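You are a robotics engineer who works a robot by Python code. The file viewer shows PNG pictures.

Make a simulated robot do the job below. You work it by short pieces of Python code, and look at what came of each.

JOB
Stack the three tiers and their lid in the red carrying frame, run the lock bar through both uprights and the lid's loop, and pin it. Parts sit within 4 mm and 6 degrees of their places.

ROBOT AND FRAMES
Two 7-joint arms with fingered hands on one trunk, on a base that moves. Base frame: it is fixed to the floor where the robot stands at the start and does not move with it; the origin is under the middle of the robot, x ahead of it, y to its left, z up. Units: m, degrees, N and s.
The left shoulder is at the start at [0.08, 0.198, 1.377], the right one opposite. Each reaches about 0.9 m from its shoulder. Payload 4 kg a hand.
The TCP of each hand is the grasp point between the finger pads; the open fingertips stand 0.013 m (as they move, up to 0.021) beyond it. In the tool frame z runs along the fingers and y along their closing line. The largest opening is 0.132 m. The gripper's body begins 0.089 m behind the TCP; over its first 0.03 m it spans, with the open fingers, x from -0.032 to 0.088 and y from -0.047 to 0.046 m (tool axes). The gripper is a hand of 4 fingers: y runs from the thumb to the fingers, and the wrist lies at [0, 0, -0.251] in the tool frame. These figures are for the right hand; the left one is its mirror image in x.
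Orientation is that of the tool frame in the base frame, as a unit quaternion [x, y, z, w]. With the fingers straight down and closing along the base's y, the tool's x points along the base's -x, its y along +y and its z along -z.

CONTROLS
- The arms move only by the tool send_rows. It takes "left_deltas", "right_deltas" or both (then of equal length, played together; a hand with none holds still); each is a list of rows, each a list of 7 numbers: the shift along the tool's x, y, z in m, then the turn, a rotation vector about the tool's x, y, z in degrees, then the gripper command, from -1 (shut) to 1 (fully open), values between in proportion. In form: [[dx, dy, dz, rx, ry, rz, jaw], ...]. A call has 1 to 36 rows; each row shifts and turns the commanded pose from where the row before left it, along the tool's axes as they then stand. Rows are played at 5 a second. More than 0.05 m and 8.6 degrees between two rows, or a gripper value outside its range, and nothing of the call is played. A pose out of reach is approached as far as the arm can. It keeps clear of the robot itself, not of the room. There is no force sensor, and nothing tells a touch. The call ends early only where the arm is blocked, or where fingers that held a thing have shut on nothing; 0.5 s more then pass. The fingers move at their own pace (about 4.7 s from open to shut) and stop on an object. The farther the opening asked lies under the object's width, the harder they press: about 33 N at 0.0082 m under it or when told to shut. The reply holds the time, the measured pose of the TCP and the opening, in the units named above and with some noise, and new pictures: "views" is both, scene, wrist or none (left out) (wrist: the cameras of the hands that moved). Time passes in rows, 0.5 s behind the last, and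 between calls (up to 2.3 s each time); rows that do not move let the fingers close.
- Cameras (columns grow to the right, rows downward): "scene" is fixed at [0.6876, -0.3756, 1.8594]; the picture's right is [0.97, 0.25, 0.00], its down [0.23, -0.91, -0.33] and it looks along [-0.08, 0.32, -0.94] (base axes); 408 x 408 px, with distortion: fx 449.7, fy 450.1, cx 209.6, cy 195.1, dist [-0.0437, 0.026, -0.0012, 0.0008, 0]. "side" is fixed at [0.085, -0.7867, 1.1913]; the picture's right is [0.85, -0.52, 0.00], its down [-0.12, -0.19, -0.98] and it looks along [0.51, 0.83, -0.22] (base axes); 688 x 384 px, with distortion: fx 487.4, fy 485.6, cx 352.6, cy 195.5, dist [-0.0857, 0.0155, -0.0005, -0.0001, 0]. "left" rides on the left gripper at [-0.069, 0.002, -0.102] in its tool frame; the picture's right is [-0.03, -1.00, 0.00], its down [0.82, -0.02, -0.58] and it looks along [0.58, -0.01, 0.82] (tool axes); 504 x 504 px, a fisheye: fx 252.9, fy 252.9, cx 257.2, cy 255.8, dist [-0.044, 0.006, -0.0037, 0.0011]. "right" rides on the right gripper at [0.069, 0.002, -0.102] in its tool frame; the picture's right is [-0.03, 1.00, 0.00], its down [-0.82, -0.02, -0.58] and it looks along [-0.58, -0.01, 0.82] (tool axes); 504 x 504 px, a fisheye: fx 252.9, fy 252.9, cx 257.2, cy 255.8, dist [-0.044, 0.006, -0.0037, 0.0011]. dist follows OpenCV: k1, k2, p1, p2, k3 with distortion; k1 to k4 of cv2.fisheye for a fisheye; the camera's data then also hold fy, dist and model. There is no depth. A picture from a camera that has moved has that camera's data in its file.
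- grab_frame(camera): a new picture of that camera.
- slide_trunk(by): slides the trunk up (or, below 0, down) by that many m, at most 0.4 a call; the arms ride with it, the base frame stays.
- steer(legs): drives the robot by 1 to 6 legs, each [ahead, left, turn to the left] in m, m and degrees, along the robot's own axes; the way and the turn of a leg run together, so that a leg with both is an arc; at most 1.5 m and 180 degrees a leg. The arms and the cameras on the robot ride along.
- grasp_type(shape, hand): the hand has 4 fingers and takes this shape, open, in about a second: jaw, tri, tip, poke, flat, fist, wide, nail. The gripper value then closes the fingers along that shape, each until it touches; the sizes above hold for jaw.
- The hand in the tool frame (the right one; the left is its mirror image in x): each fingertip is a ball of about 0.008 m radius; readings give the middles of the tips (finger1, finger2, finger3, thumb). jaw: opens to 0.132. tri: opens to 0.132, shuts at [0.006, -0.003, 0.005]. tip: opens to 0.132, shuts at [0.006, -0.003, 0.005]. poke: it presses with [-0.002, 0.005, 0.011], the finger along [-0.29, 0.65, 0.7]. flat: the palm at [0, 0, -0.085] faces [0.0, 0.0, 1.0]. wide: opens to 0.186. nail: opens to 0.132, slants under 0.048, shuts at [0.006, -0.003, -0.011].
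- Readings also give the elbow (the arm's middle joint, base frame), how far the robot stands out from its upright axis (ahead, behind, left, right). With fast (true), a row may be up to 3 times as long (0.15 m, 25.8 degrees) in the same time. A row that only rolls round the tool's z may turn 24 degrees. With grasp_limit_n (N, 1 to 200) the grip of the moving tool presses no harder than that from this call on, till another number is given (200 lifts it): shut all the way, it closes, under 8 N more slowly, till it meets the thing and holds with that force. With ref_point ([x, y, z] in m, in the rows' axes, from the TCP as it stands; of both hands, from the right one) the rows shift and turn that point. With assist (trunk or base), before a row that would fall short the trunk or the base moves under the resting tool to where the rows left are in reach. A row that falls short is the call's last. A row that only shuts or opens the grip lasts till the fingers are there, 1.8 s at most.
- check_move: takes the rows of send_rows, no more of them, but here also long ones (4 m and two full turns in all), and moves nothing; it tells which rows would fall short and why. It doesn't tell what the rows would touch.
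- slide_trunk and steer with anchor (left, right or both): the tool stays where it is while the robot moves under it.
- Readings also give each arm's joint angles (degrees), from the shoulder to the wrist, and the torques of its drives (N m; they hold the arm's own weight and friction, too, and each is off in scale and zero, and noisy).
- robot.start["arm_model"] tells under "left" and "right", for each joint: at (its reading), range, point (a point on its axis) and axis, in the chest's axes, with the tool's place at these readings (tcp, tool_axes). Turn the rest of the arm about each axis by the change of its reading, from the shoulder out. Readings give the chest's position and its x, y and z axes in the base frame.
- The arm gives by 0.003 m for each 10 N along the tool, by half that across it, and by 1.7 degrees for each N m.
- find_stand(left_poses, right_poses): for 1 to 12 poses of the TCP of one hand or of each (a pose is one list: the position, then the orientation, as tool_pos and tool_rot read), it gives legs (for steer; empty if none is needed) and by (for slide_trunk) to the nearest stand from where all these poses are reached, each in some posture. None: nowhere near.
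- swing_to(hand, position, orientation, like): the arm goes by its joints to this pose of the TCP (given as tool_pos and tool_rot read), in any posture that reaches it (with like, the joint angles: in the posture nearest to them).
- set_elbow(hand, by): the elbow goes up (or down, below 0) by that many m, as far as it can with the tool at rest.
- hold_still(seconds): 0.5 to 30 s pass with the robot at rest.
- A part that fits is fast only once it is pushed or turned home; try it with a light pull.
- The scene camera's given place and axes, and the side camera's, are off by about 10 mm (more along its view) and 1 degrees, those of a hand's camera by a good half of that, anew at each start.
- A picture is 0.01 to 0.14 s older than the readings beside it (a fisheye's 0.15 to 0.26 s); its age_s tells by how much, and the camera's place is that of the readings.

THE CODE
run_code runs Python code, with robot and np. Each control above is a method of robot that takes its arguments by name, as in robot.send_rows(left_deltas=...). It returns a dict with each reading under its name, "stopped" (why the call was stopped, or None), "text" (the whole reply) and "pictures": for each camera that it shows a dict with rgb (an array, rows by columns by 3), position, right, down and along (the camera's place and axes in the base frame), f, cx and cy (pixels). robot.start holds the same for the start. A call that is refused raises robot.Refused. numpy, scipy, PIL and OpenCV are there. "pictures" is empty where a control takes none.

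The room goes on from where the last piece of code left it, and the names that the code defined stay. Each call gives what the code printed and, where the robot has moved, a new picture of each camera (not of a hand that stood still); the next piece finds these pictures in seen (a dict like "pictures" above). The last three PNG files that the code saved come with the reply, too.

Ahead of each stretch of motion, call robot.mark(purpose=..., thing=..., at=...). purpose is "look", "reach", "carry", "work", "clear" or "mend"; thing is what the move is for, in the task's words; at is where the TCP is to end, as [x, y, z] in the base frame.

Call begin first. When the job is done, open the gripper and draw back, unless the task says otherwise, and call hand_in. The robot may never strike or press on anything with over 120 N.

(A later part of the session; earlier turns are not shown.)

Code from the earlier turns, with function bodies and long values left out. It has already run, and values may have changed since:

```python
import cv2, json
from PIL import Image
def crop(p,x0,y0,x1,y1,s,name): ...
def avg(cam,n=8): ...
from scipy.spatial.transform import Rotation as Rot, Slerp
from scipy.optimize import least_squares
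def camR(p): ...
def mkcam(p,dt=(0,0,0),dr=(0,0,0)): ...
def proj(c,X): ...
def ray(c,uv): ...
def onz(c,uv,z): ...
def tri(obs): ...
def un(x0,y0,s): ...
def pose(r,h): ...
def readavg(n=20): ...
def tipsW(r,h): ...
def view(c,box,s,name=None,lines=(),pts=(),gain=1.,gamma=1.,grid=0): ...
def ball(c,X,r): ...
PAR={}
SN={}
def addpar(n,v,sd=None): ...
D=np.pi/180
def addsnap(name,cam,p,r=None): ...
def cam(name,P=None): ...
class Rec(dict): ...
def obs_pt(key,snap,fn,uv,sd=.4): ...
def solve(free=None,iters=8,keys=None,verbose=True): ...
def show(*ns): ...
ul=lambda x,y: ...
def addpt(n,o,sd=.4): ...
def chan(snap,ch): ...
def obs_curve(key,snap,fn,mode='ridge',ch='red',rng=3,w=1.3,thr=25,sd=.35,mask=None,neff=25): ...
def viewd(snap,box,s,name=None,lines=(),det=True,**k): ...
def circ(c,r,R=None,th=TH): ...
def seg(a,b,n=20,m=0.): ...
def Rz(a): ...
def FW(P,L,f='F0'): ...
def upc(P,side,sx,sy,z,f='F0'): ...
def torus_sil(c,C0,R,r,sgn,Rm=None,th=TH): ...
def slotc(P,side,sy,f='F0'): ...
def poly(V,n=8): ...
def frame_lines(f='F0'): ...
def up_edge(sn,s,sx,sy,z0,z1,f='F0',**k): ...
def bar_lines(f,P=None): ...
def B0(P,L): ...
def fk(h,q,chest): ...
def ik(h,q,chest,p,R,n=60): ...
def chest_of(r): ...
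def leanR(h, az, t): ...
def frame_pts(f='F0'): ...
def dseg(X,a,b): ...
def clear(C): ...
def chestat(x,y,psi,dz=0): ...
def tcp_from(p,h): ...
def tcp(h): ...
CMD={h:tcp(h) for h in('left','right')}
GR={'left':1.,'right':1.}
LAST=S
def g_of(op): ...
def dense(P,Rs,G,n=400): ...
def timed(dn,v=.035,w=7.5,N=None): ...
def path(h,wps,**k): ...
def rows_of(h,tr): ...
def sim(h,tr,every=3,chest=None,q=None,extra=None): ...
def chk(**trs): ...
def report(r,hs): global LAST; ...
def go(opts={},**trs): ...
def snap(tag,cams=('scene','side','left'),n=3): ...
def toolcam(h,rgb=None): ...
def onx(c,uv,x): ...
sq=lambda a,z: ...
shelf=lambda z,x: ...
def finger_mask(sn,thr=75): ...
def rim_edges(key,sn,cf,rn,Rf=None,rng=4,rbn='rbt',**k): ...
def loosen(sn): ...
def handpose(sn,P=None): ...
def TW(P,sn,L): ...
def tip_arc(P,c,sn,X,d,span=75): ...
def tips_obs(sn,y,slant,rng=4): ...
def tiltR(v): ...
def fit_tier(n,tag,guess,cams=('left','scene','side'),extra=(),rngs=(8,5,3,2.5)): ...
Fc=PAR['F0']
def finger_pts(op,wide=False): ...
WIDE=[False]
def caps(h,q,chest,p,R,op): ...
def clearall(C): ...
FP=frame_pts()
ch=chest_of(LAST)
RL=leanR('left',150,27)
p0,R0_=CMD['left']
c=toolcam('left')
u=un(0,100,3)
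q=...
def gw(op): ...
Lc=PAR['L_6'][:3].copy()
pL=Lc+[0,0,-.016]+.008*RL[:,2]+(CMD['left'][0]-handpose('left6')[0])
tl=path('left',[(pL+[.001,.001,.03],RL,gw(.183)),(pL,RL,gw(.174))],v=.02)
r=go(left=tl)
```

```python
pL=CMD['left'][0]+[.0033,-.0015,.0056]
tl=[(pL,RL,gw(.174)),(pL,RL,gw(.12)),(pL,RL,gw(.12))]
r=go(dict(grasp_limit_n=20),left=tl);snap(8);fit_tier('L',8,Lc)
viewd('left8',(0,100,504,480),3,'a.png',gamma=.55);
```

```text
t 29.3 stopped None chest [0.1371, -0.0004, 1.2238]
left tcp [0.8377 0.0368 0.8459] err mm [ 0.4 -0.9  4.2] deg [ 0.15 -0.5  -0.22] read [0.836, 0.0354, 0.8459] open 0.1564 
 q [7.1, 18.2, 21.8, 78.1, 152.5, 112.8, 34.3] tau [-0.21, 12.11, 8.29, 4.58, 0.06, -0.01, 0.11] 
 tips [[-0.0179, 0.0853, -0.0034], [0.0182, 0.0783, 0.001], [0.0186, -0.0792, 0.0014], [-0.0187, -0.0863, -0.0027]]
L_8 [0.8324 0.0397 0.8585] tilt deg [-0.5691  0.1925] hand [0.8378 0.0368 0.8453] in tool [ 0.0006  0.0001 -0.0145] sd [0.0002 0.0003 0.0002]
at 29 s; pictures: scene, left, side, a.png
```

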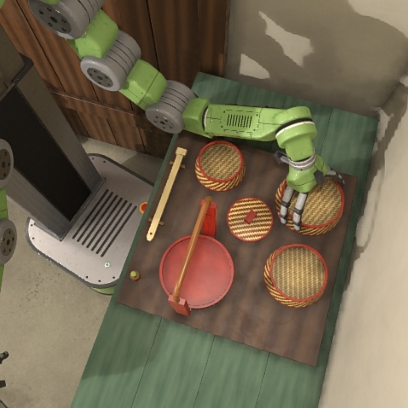

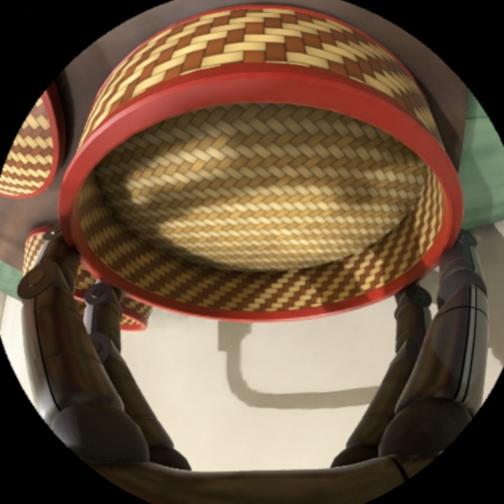

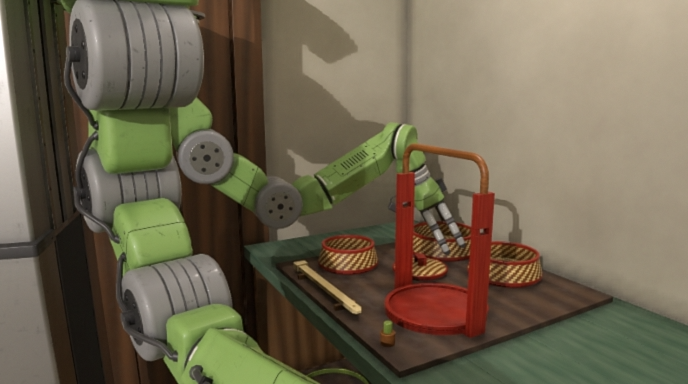

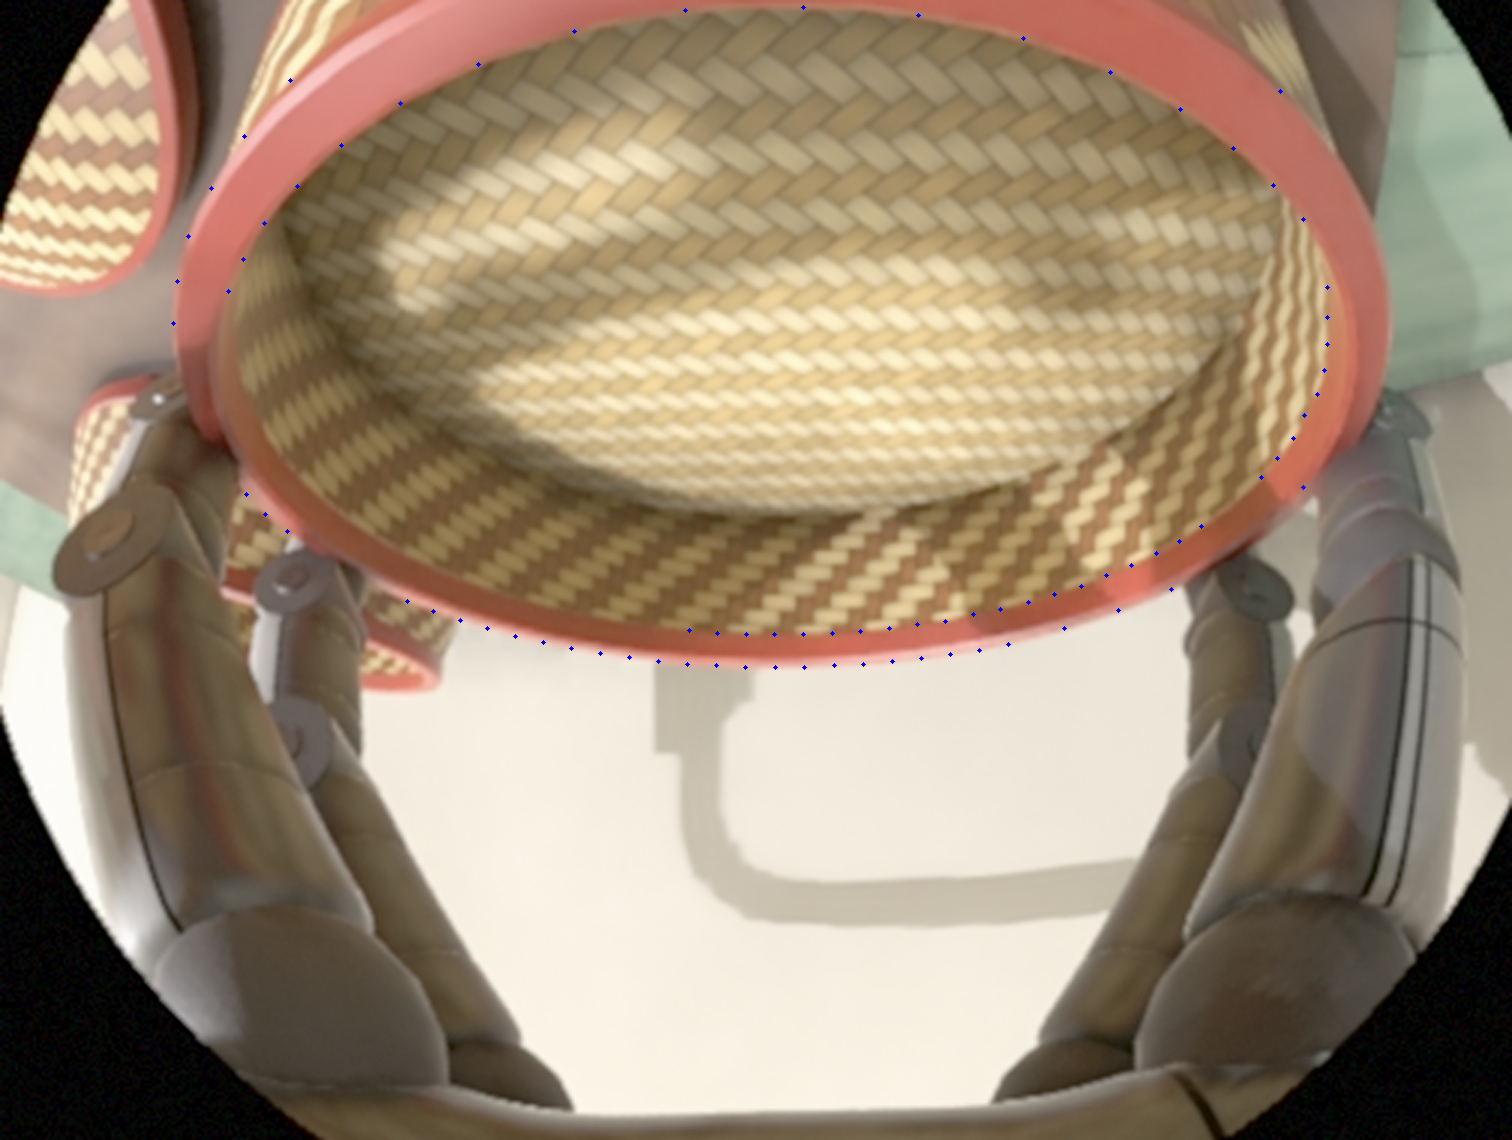

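```python
robot.mark(purpose='carry',thing='large tier',at=[float(Fc[0])+.005,float(Fc[1])-.004,.857])
r=go(left=path('left',[(pL+[0,0,.02],)],v=.01));snap(9)
fit_tier('L',9,PAR['L_8'][:3]+[0,0,.015])
viewd('left9',(0,0,504,380),3,'a.png',gamma=.7);
```

```text
t 30.8 stopped None chest [0.1376, -0.0005, 1.2237]
left tcp [0.8371 0.0371 0.8647] err mm [-0.2 -0.6  2.9] deg [ 0.4  -0.91 -0.12] read [0.8367, 0.0356, 0.8649] open 0.1386 
 q [6.9, 18.3, 23.7, 79.0, 150.3, 116.2, 32.9] tau [0.25, 12.1, 8.58, 4.87, 0.37, 0.21, 0.25] 
 tips [[-0.0179, 0.081, -0.0002], [0.0183, 0.0718, 0.0043], [0.018, -0.0689, 0.0056], [-0.0189, -0.085, -0.0021]]
L_9 [0.8351 0.0437 0.8661] tilt deg [-4.653   4.1315] hand [0.8375 0.0365 0.8643] in tool [-0.0042 -0.0051 -0.0042] sd [0.0002 0.0003 0.0002]
at 31 s; pictures: scene, left, side, a.png
```

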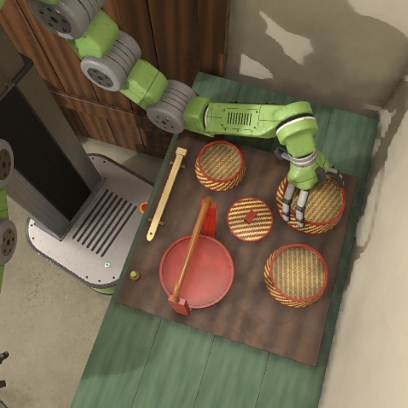

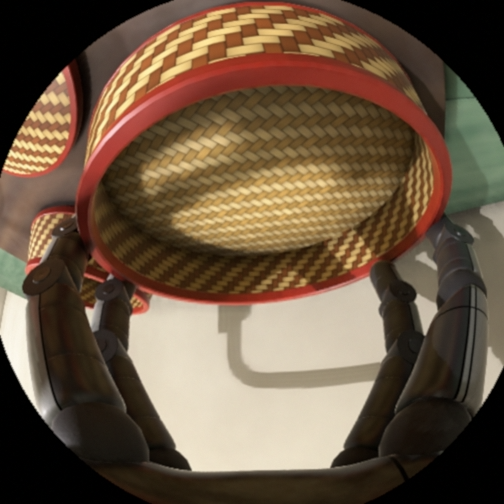

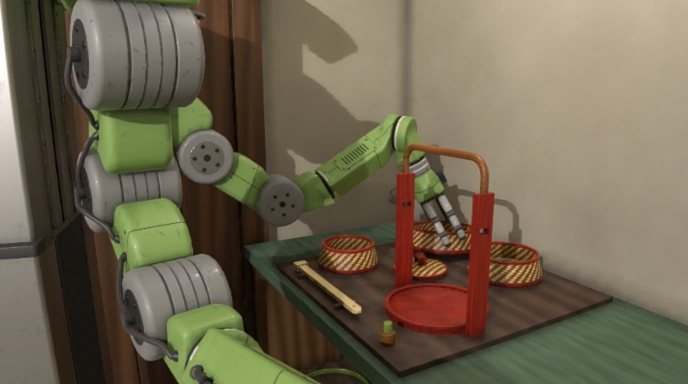

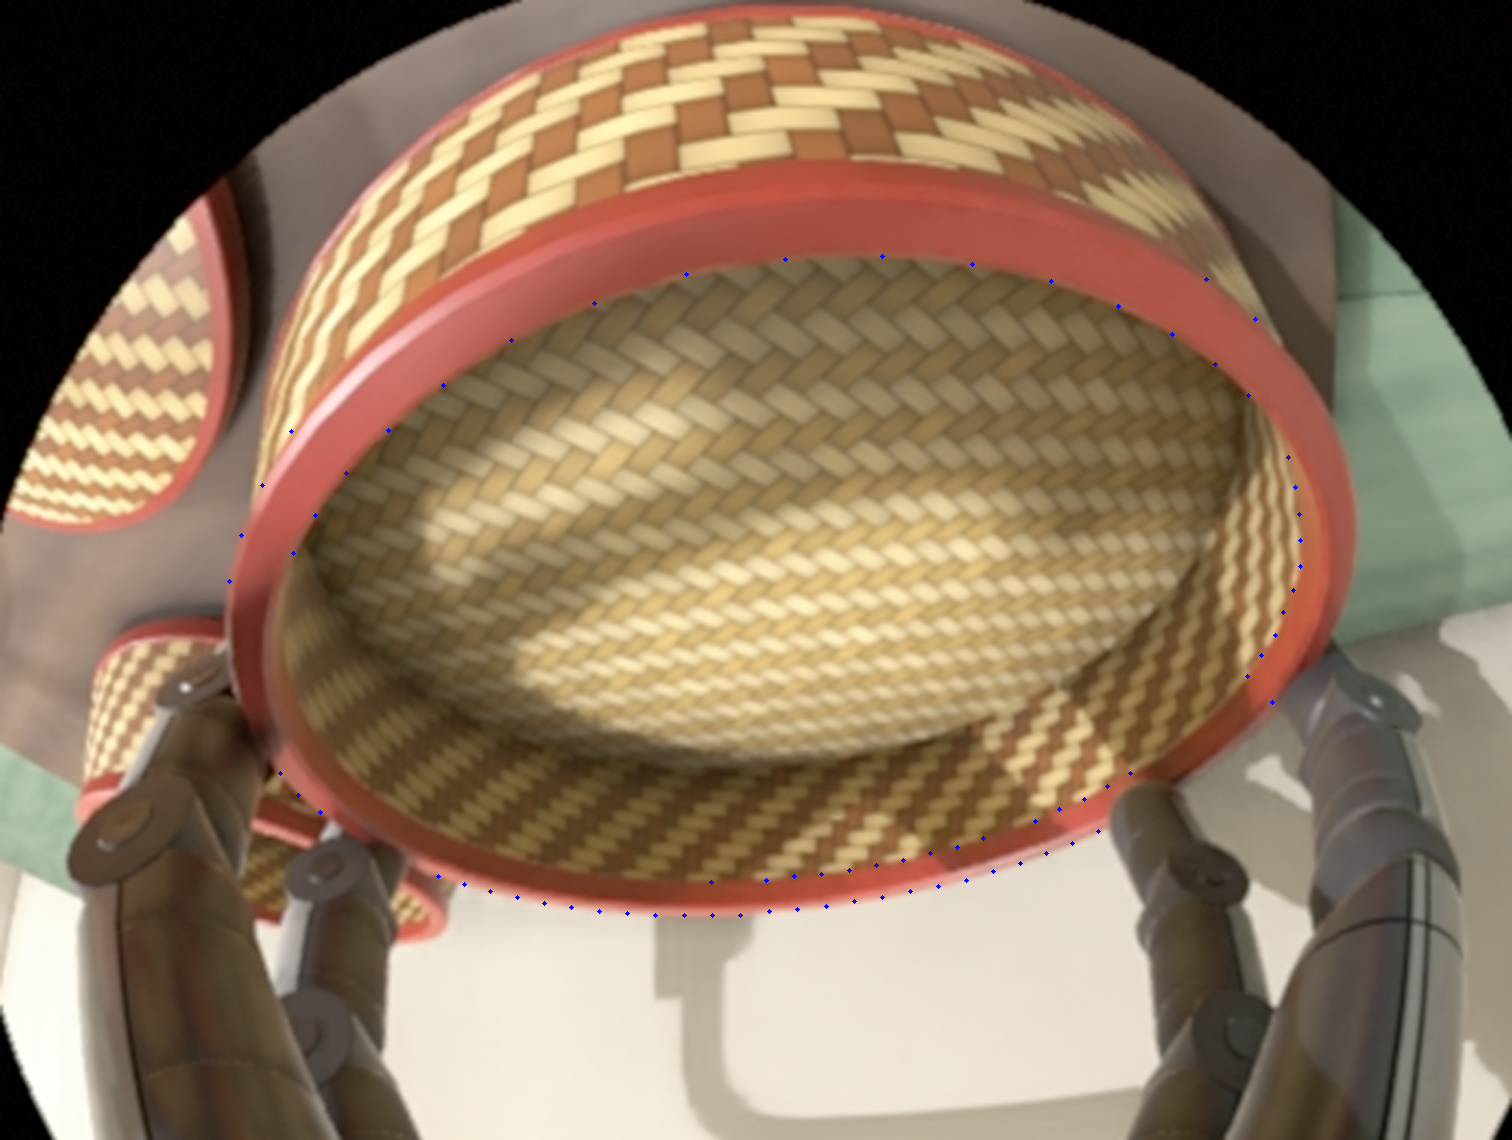

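```python
v=PAR['L_9'];Q=tiltR(v[3:]).T
low=np.array([v[4],-v[3],0]);low/=np.linalg.norm(low)
piv=v[:3]+tiltR(v[3:])@(low*.079+[0,0,-.0477]);print(piv)
p,R=CMD['left'];p1=piv+Q@(p-piv)+[0,0,.002];R1=Q@R
tl=path('left',[(p1,R1)],v=.005,w=3);tl+=[(p1,R1,gw(.174))]
robot.mark(purpose='mend',thing='large tier',at=p1.tolist())
r=go(left=tl);snap(10)
fit_tier('L',10,piv+Q@(v[:3]-piv))
def finger_pts(op,wide=False):
    y=op/2+.008;Y=[.008,.041,.0525,.074,.085,.101];I=lambda v:np.interp(y,Y,v)
    return [(y,I([.005]*4+[-.0015,-.012])),(I([.025,.051,.059,.068,.075,.0846]),I([-.012,-.017,-.018,-.019,-.024,-.031])),(I([.040,.054,.057,.056,.059,.063]),I([-.043,-.049,-.051,-.05,-.053,-.057])),(.025,-.093)]
def pinch(cen,rc,az,t,side,depth=.018):
    R=leanR('left',az,t);a=(az+90*side)*D
    def f(xy):
        o=[]
        for sx in(-1,1):
            X=np.r_[xy,cen[2]-depth]+sx*.018*R[:,0];o.append(np.linalg.norm(X[:2]-cen[:2])-(rc+.21*(cen[2]-X[2])))
        return o
    xy=least_squares(f,cen[:2]+rc*np.array([np.cos(a),np.sin(a)]),xtol=1e-12,gtol=1e-14).x
    return np.r_[xy,cen[2]-depth]-.005*R[:,2],R
ch=chest_of(LAST)
for nm,z,rc in(('L',.869,.0725),('M',.915,.0625),('S',.961,.0525)):
  for az,t in((90,0),(110,15),(120,15),(120,22),(135,15),(135,22),(135,30),(150,22),(150,30)):
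        o=[]
        for dz in(0,.03):
            p,R=pinch(np.r_[Fc[:2],z+dz],rc,az,t,1);q,e=ik('left',[-35,-5,60,69,125,130,az-85],ch,p,R,100);o.append(clearall(caps('left',q,ch,p,R,.03/.186*.132)))
        print(nm,az,t,np.round(q[2:]),round(e,3),*o)
```

```text
[0.8838 0.0986 0.8101]
t 33.5 stopped None chest [0.1379, -0.0017, 1.2221]
left tcp [0.8345 0.0338 0.8566] err mm [ 0.7 -0.1  1.4] deg [-0.29 -0.11 -0.18] read [0.8342, 0.0327, 0.8557] open 0.1749 
 q [4.2, 15.3, 23.5, 81.9, 147.3, 111.9, 34.8] tau [0.12, 14.06, 10.64, 6.38, 0.03, -0.45, 0.06] 
 tips [[-0.0174, 0.097, -0.0103], [0.0188, 0.0949, -0.0073], [0.0181, -0.0932, -0.0071], [-0.018, -0.0945, -0.0107]]
L_10 [0.8354 0.0413 0.8584] tilt deg [-0.6249 -0.155 ] hand [0.8345 0.0329 0.8557] in tool [-0.0022 -0.0079 -0.0032] sd [0.0002 0.0003 0.0002]
L 90 0 [ 76.  45. 112. 157. -14.] 0.0 {'fa': 26, 'wr': 14, 'neck': 27, 'cam': 47} {'fa': 39, 'wr': 27, 'neck': 27, 'cam': 47}
L 110 15 [ 64.  69. 130. 141.  20.] 0.0 {'fa': 46, 'wr': 34, 'neck': 47} {'wr': 42, 'neck': 44}
L 120 15 [ 63.  68. 128. 139.  32.] 0.0 {'wr': 39, 'f0': 50} {'wr': 46, 'neck': 46, 'f0': 50}
L 120 22 [ 59.  78. 135. 130.  38.] 0.0 {} {}
L 135 15 [ 61.  63. 125. 137.  49.] 0.0 {'wr': 40, 'neck': 48, 'body': 47, 'f0': 33, 'f1': 43} {'wr': 48, 'neck': 45, 'body': 47, 'f0': 33, 'f1': 43}
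L 135 22 [ 58.  73. 129. 129.  55.] 0.0 {'f0': 35, 'f1': 47} {'f0': 35, 'f1': 47}
L 135 30 [ 55.  84. 133. 118.  62.] 0.0 {'f0': 39} {'f0': 39}
L 150 22 [ 57.  67. 123. 128.  70.] 0.0 {'neck': 43, 'body': 40, 'f0': 11, 'f1': 22, 'f2': 36} {'neck': 43, 'body': 40, 'f0': 11, 'f1': 22, 'f2': 36}
L 150 30 [ 55.  76. 123. 119.  77.] 0.0 {'f0': 14, 'f1': 28, 'f2': 45} {'f0': 14, 'f1': 28, 'f2': 45}
M 90 0 [ 60.  69. 133. 130.   6.] 0.116 {'fa': 42, 'wr': 30, 'neck': 17, 'cam': 37} {'fa': 43, 'wr': 31, 'neck': 25, 'body': 32, 'cam': 37}
M 110 15 [ 73.  63. 124. 150.  13.] 0.0 {'wr': 41, 'neck': 33} {'neck': 29, 'body': 36}
M 120 15 [ 71.  62. 122. 148.  25.] 0.0 {'wr': 46, 'neck': 35} {'neck': 31, 'body': 36}
M 120 22 [ 67.  74. 129. 139.  31.] 0.0 {'neck': 49} {'neck': 42, 'body': 44}
M 135 15 [ 69.  59. 119. 145.  41.] 0.0 {'wr': 49, 'neck': 35, 'body': 46, 'f0': 29, 'f1': 37, 'f2': 48} {'neck': 29, 'body': 34, 'f0': 29, 'f1': 37, 'f2': 48}
M 135 22 [ 66.  70. 123. 137.  47.] 0.0 {'f0': 32, 'f1': 42} {'neck': 44, 'body': 44, 'f0': 32, 'f1': 42}
M 135 30 [ 62.  82. 128. 127.  55.] 0.0 {'f0': 35, 'f1': 47} {'f0': 35, 'f1': 47}
M 150 22 [ 65.  64. 117. 137.  63.] 0.0 {'neck': 45, 'body': 39, 'f0': 9, 'f1': 17, 'f2': 31} {'neck': 39, 'body': 39, 'f0': 9, 'f1': 17, 'f2': 31}
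M 150 30 [ 62.  74. 119. 127.  70.] 0.0 {'f0': 13, 'f1': 22, 'f2': 40} {'f0': 13, 'f1': 23, 'f2': 40}
S 90 0 [ 60.  69. 133. 130.   5.] 0.144 {'fa': 38, 'wr': 26, 'neck': 9, 'body': 13, 'cam': 31, 'f2': 35} {'fa': 40, 'wr': 28, 'neck': 8, 'body': -1, 'cam': 28, 'f1': 46, 'f2': 14}
S 110 15 [ 82.  54. 118. 157.   5.] 0.0 {'neck': 18, 'body': 18, 'f2': 36} {'neck': 17, 'body': 5, 'cam': 47, 'f1': 43, 'f2': 16}
S 120 15 [ 80.  54. 116. 155.  17.] 0.0 {'neck': 20, 'body': 18, 'f0': 49, 'f2': 35} {'neck': 18, 'body': 6, 'f0': 49, 'f1': 43, 'f2': 15}
S 120 22 [ 75.  68. 123. 148.  23.] 0.0 {'neck': 30, 'body': 26, 'f2': 41} {'neck': 26, 'body': 14, 'f1': 44, 'f2': 22}
S 135 15 [ 77.  52. 113. 153.  34.] 0.0 {'neck': 18, 'body': 17, 'f0': 28, 'f1': 33, 'f2': 34} {'neck': 16, 'body': 4, 'f0': 28, 'f1': 33, 'f2': 13}
S 135 22 [ 74.  65. 118. 146.  40.] 0.0 {'neck': 32, 'body': 28, 'f0': 31, 'f1': 38, 'f2': 41} {'neck': 27, 'body': 16, 'f0': 31, 'f1': 38, 'f2': 23}
S 135 30 [ 69.  78. 123. 136.  47.] 0.0 {'neck': 47, 'body': 41, 'f0': 34, 'f1': 43} {'neck': 41, 'body': 29, 'f0': 34, 'f1': 43, 'f2': 33}
S 150 22 [ 73.  59. 112. 145.  55.] 0.0 {'neck': 28, 'body': 26, 'f0': 13, 'f1': 14, 'f2': 26} {'neck': 23, 'body': 14, 'f0': 13, 'f1': 14, 'f2': 21}
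S 150 30 [ 69.  71. 114. 135.  62.] 0.0 {'neck': 46, 'body': 41, 'f0': 16, 'f1': 20, 'f2': 35} {'neck': 39, 'body': 29, 'f0': 16, 'f1': 20, 'f2': 33}
at 33 s; pictures: scene, left, side
```

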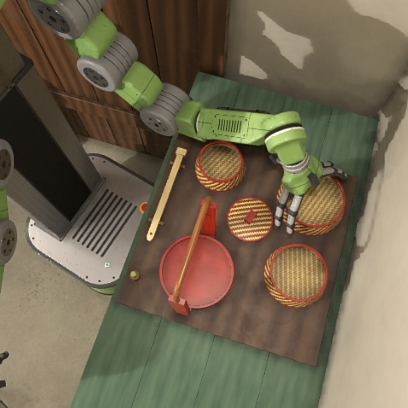

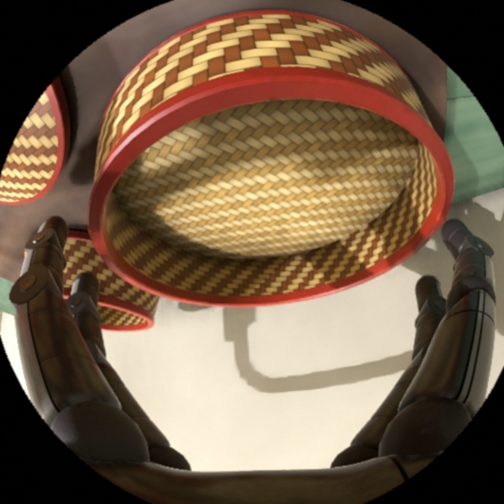

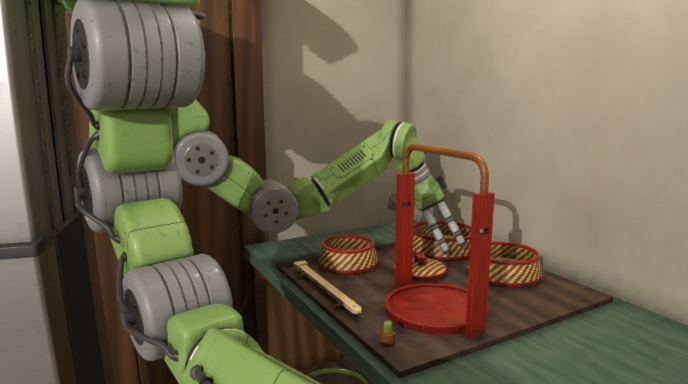

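```python
def pinch(cen,rc,az,t,side=1,depth=.018,inw=5,h='left'):
    u=np.array([np.cos(az*D),np.sin(az*D),0]);R=cv2.Rodrigues(u*inw*D*side)[0]@leanR(h,az,t);a=(az+90*side)*D
    def f(xy):
        o=[]
        for sx in(-1,1):
            X=np.r_[xy,cen[2]-depth]+sx*.018*R[:,0];o.append(np.linalg.norm(X[:2]-cen[:2])-(rc+.21*(cen[2]-X[2])))
        return o
    xy=least_squares(f,cen[:2]+rc*np.array([np.cos(a),np.sin(a)]),xtol=1e-12,gtol=1e-14).x
    return np.r_[xy,cen[2]-depth]-.005*R[:,2],R
Lc=PAR['L_10'][:3].copy()
pL,RL=pinch(Lc,.0725,146,20);print(pL,RL[:,2],leanR('left',146,20)[:,2])
p,R=CMD['left'];pre=pL+[.002,.003,.046]
tl=path('left',[(p+[0,.002,.028],R,gw(.174)),((p+pre)/2*[1,1,0]+[0,0,.896],Slerp([0,1],Rot.from_matrix([R,RL]))(.5).as_matrix(),gw(.034)),(pre,RL,gw(.034))],v=.009,w=3)
q=sim('left',tl);print(ik('left',q,ch,pL,RL));print([round(t[2],2) for t in tl],[round(t[0][2],3) for t in tl])
chk(left=tl+[(pL,RL,gw(.034))])
```

```text
[ 0.7898 -0.0171  0.845 ] [ 0.2377 -0.2592 -0.9361] [ 0.2835 -0.1913 -0.9397]
0 [0.834 0.034 0.858] [  4  16  24  81 147 112  34] 0.0 fa 0.138 ymax 0.237 elb z 0.95 
3 [0.834 0.036 0.882] [  4  16  26  82 144 117  32] 0.0 fa 0.139 ymax 0.237 elb z 0.96 
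6 [0.82  0.019 0.895] [  4  18  29  79 142 126  28] 0.0 fa 0.134 ymax 0.237 elb z 0.97 
9 [ 0.803 -0.001  0.895] [  3  19  30  77 140 133  26] 0.0 fa 0.127 ymax 0.237 elb z 0.98 
12 [ 0.792 -0.014  0.891] [  2  19  30  75 140 136  25] 0.0 f2 0.118 ymax 0.237 elb z 0.98 
(array([  1.6058,  18.0922,  24.6926,  76.3315, 146.4605, 126.6009,  30.4331]), np.float64(9.506745799487136e-05))
[0.87, 0.87, 0.87, 0.87, 0.45, 0.11, -0.19, -0.5, -0.63, -0.63, -0.63, -0.63, -0.63] [np.float64(0.858), np.float64(0.864), np.float64(0.873), np.float64(0.882), np.float64(0.889), np.float64(0.892), np.float64(0.895), np.float64(0.896), np.float64(0.896), np.float64(0.895), np.float64(0.894), np.float64(0.892), np.float64(0.891)]
every row is in reach
left fingertips at the last pose, as now bent (base frame): [[0.718, -0.087, 0.857], [0.748, -0.104, 0.868], [0.853, 0.051, 0.852], [0.825, 0.071, 0.841]]
at 33 s; pictures: scene, side
```

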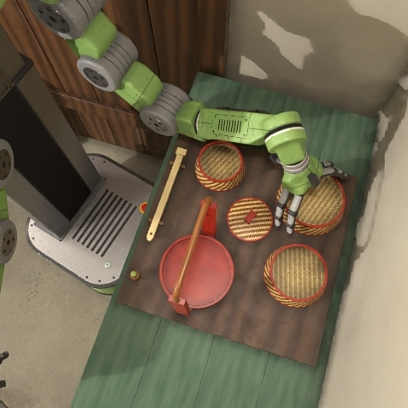

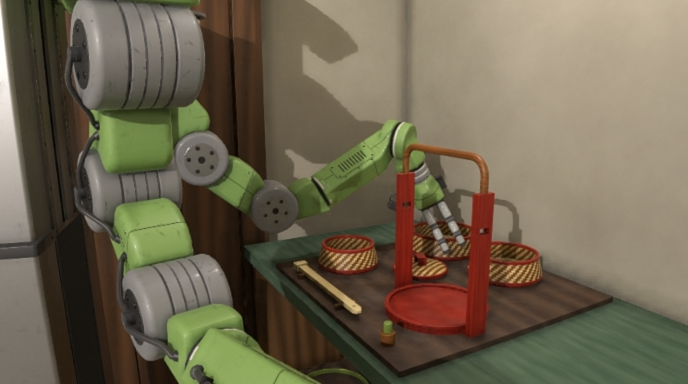

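```python
robot.mark(purpose='mend',thing='large tier',at=pL.tolist())
tl=path('left',[(p+[0,.002,.028],R,gw(.174)),((p+pre)/2*[1,1,0]+[0,0,.896],Slerp([0,1],Rot.from_matrix([R,RL]))(.5).as_matrix(),gw(.038)),(pre,RL,gw(.038))],v=.009,w=3,N=18)
tl+=[(pre,RL,gw(.034))]
r=go(dict(grasp_limit_n=200),left=tl);snap(11);fit_tier('L',11,Lc)
viewd('left11',(0,0,504,480),3,'a.png',gamma=.6);
```

```text
t 37.8 stopped None chest [0.1379, -0.0018, 1.2221]
left tcp [ 0.7921 -0.0141  0.8918] err mm [ 0.4 -0.   0.7] deg [ 0.15 -0.07  0.16] read [0.7905, -0.0156, 0.8916] open 0.0334 
 q [1.9, 18.9, 30.9, 75.2, 140.1, 136.6, 24.8] tau [0.17, 14.77, 10.9, 5.97, 0.16, -0.16, 0.06] 
 tips [[-0.0178, 0.0263, 0.006], [0.0182, 0.0253, 0.0064], [0.0182, -0.0263, 0.0058], [-0.0184, -0.0249, 0.0057]]
L_11 [0.8355 0.0413 0.8584] tilt deg [-0.2625 -0.1232] hand [ 0.7929 -0.0149  0.8899] in tool [-0.0049 -0.0727  0.0254] sd [0.0003 0.0003 0.0002]
at 38 s; pictures: scene, left, side, a.png
```

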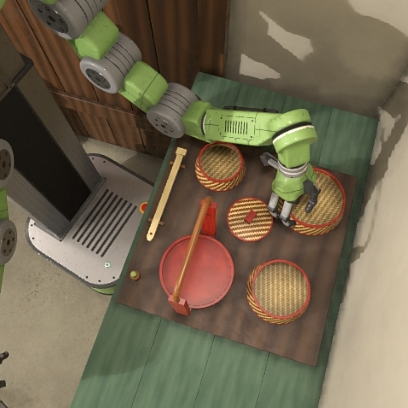

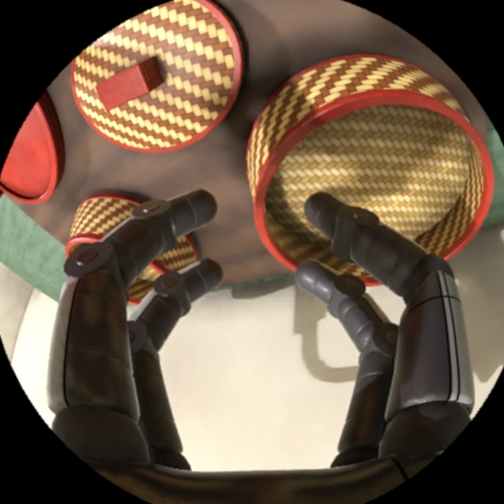

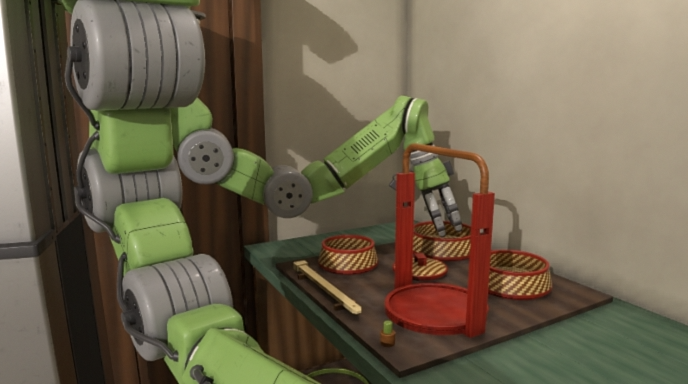

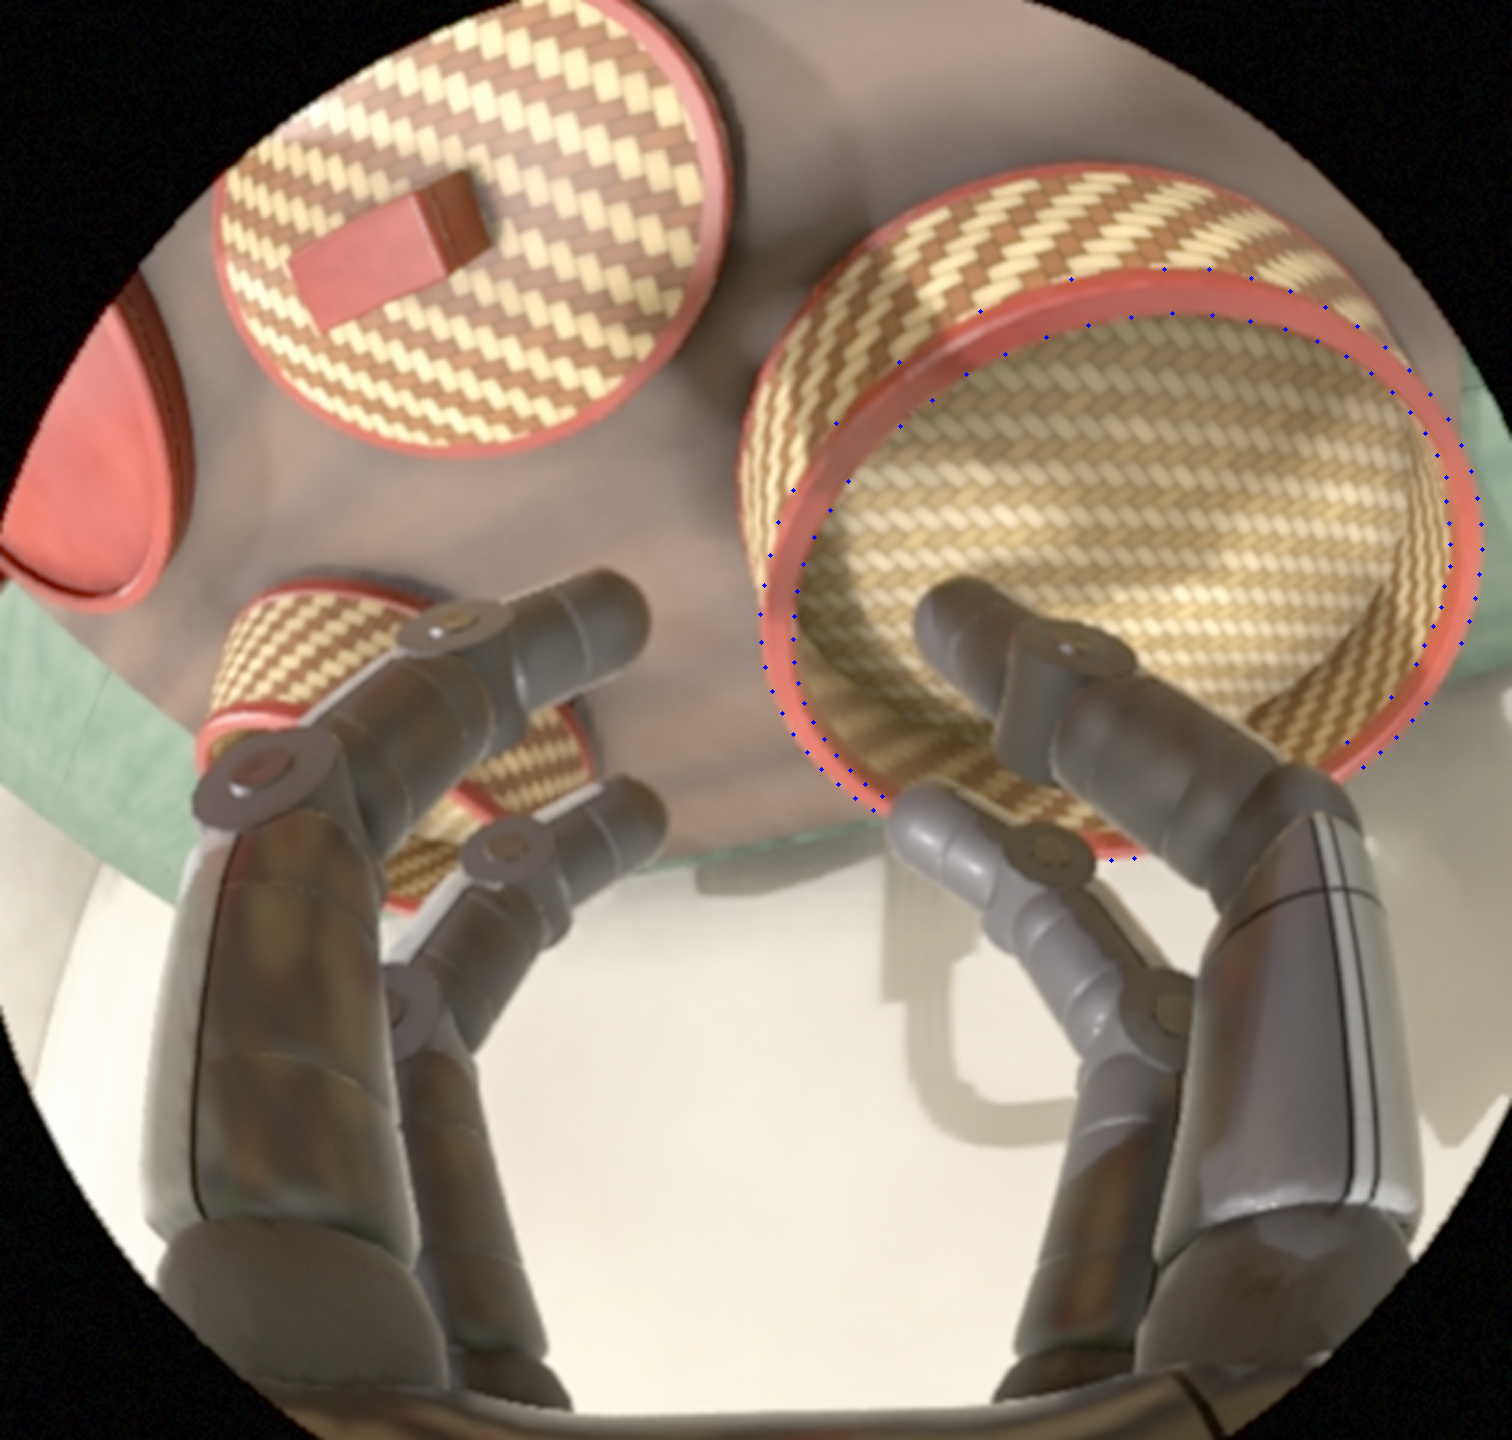

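```python
a=view(cam('scene10'),(110,120,370,370),3);b=view(cam('scene11'),(110,120,370,370),3);Image.fromarray(np.hstack([a,b])).save('a.png')
d=np.abs(SN['scene11']['p']['rgb']-SN['scene10']['p']['rgb'])*4;crop(d,110,120,370,370,3,'b.png')
g=onz(cam('scene11'),(281,289),.8587)
addpar('M1',g)
for rg in(4,2.5,2):
    for sn in('scene11','side11'): obs_curve('rimM_'+sn,sn,lambda P,c:circ(P['M1'],P['rM'][0]),rng=rg,thr=20)
    solve(free=['M1'],verbose=False)
show('M1','M0')
```

```text
M1 [ 0.8031 -0.1929  0.8589] +- [0.0002 0.0002 0.0002]
M0 [ 0.8345 -0.1465  0.8587] +- [0.0008 0.0006 0.0005]
at 38 s; pictures: a.png, b.png
```

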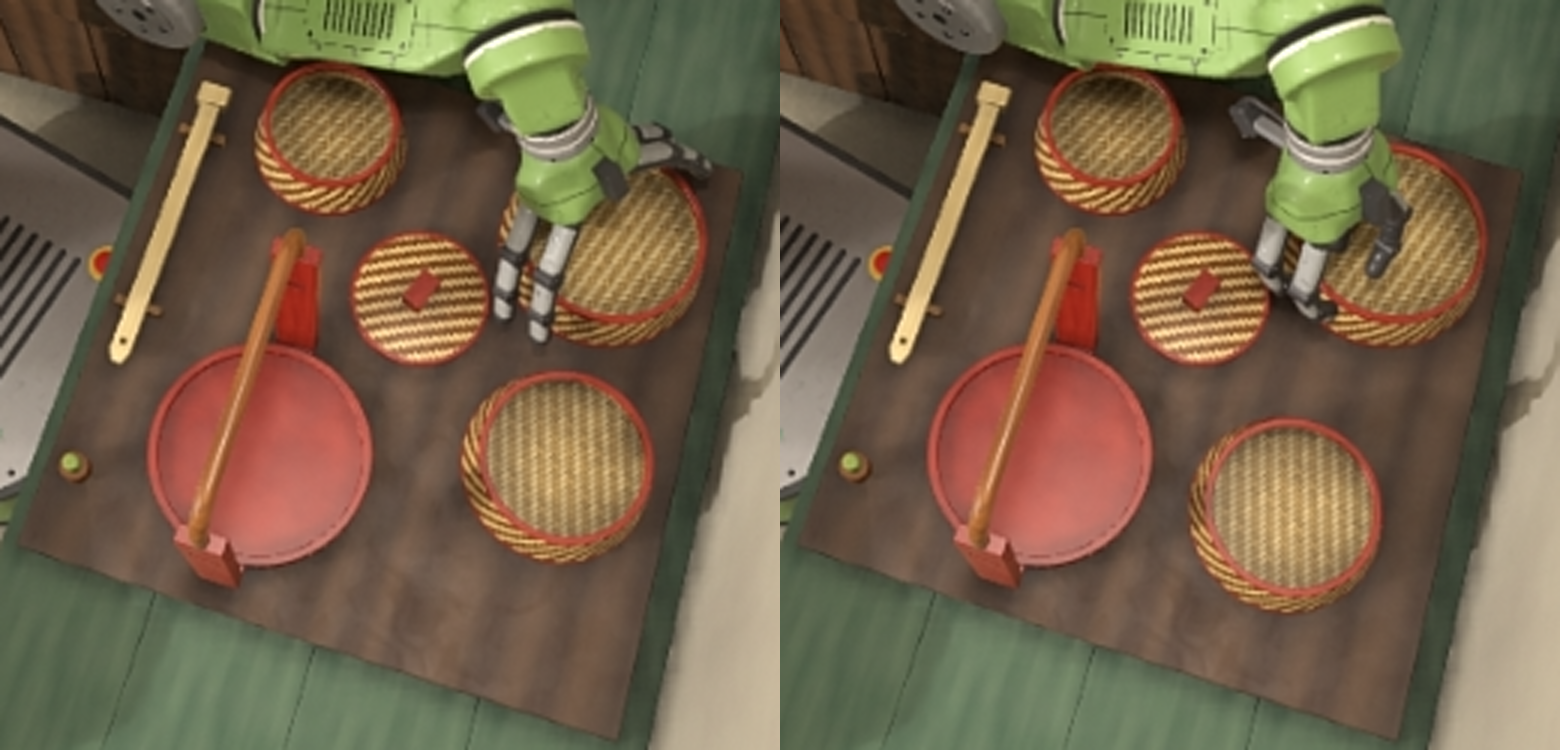

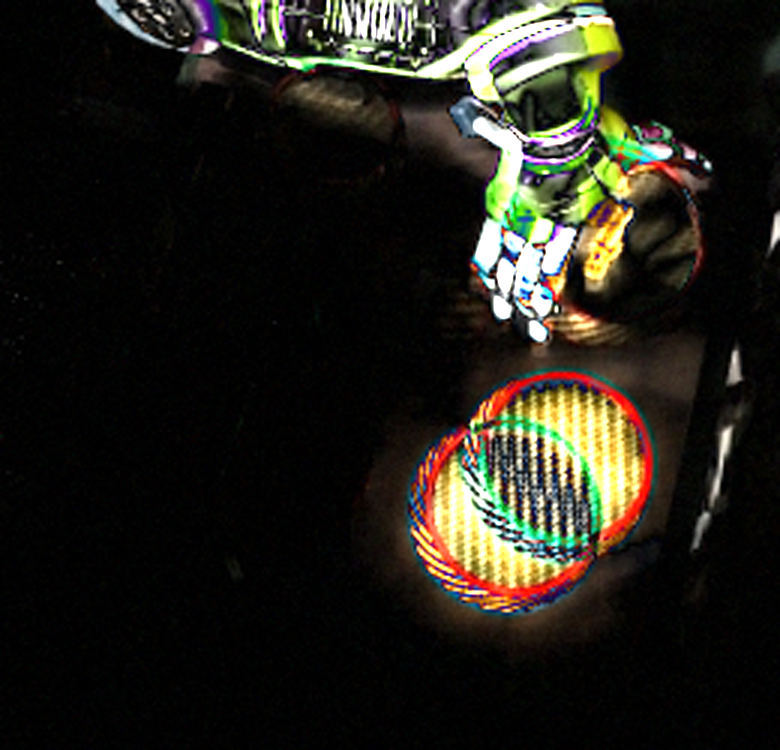

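```python
pL=pL+[-.0005,.0005,.001]
robot.mark(purpose='reach',thing='large tier',at=pL.tolist())
tl=path('left',[(pL,RL,gw(.02))],v=.016);tl+=[(pL,RL,-1.),(pL,RL,-1.)]
r=go(left=tl);snap(12);fit_tier('L',12,Lc)
viewd('left12',(0,0,504,480),3,'a.png',gamma=.6);
```

```text
t 41.5 stopped None chest [0.1381, -0.0018, 1.2221]
left tcp [ 0.79   -0.0178  0.8475] err mm [ 0.7 -1.2  1.5] deg [-0.42  0.13  0.1 ] read [0.788, -0.0181, 0.8466] open 0.0034 
 q [1.7, 17.4, 25.6, 76.6, 146.6, 127.2, 30.4] tau [-0.16, 14.56, 11.65, 6.87, 0.07, -0.21, 0.0] 
 tips [[-0.0175, 0.0066, 0.0037], [0.0175, 0.0076, 0.0043], [0.0184, -0.008, 0.0039], [-0.018, -0.0069, 0.0041]]
L_12 [0.8367 0.0415 0.8597] tilt deg [-0.9191 -0.3594] hand [ 0.7905 -0.0176  0.8466] in tool [ 0.0119 -0.0733 -0.0171] sd [0.0003 0.0003 0.0002]
at 42 s; pictures: scene, left, side, a.png
```

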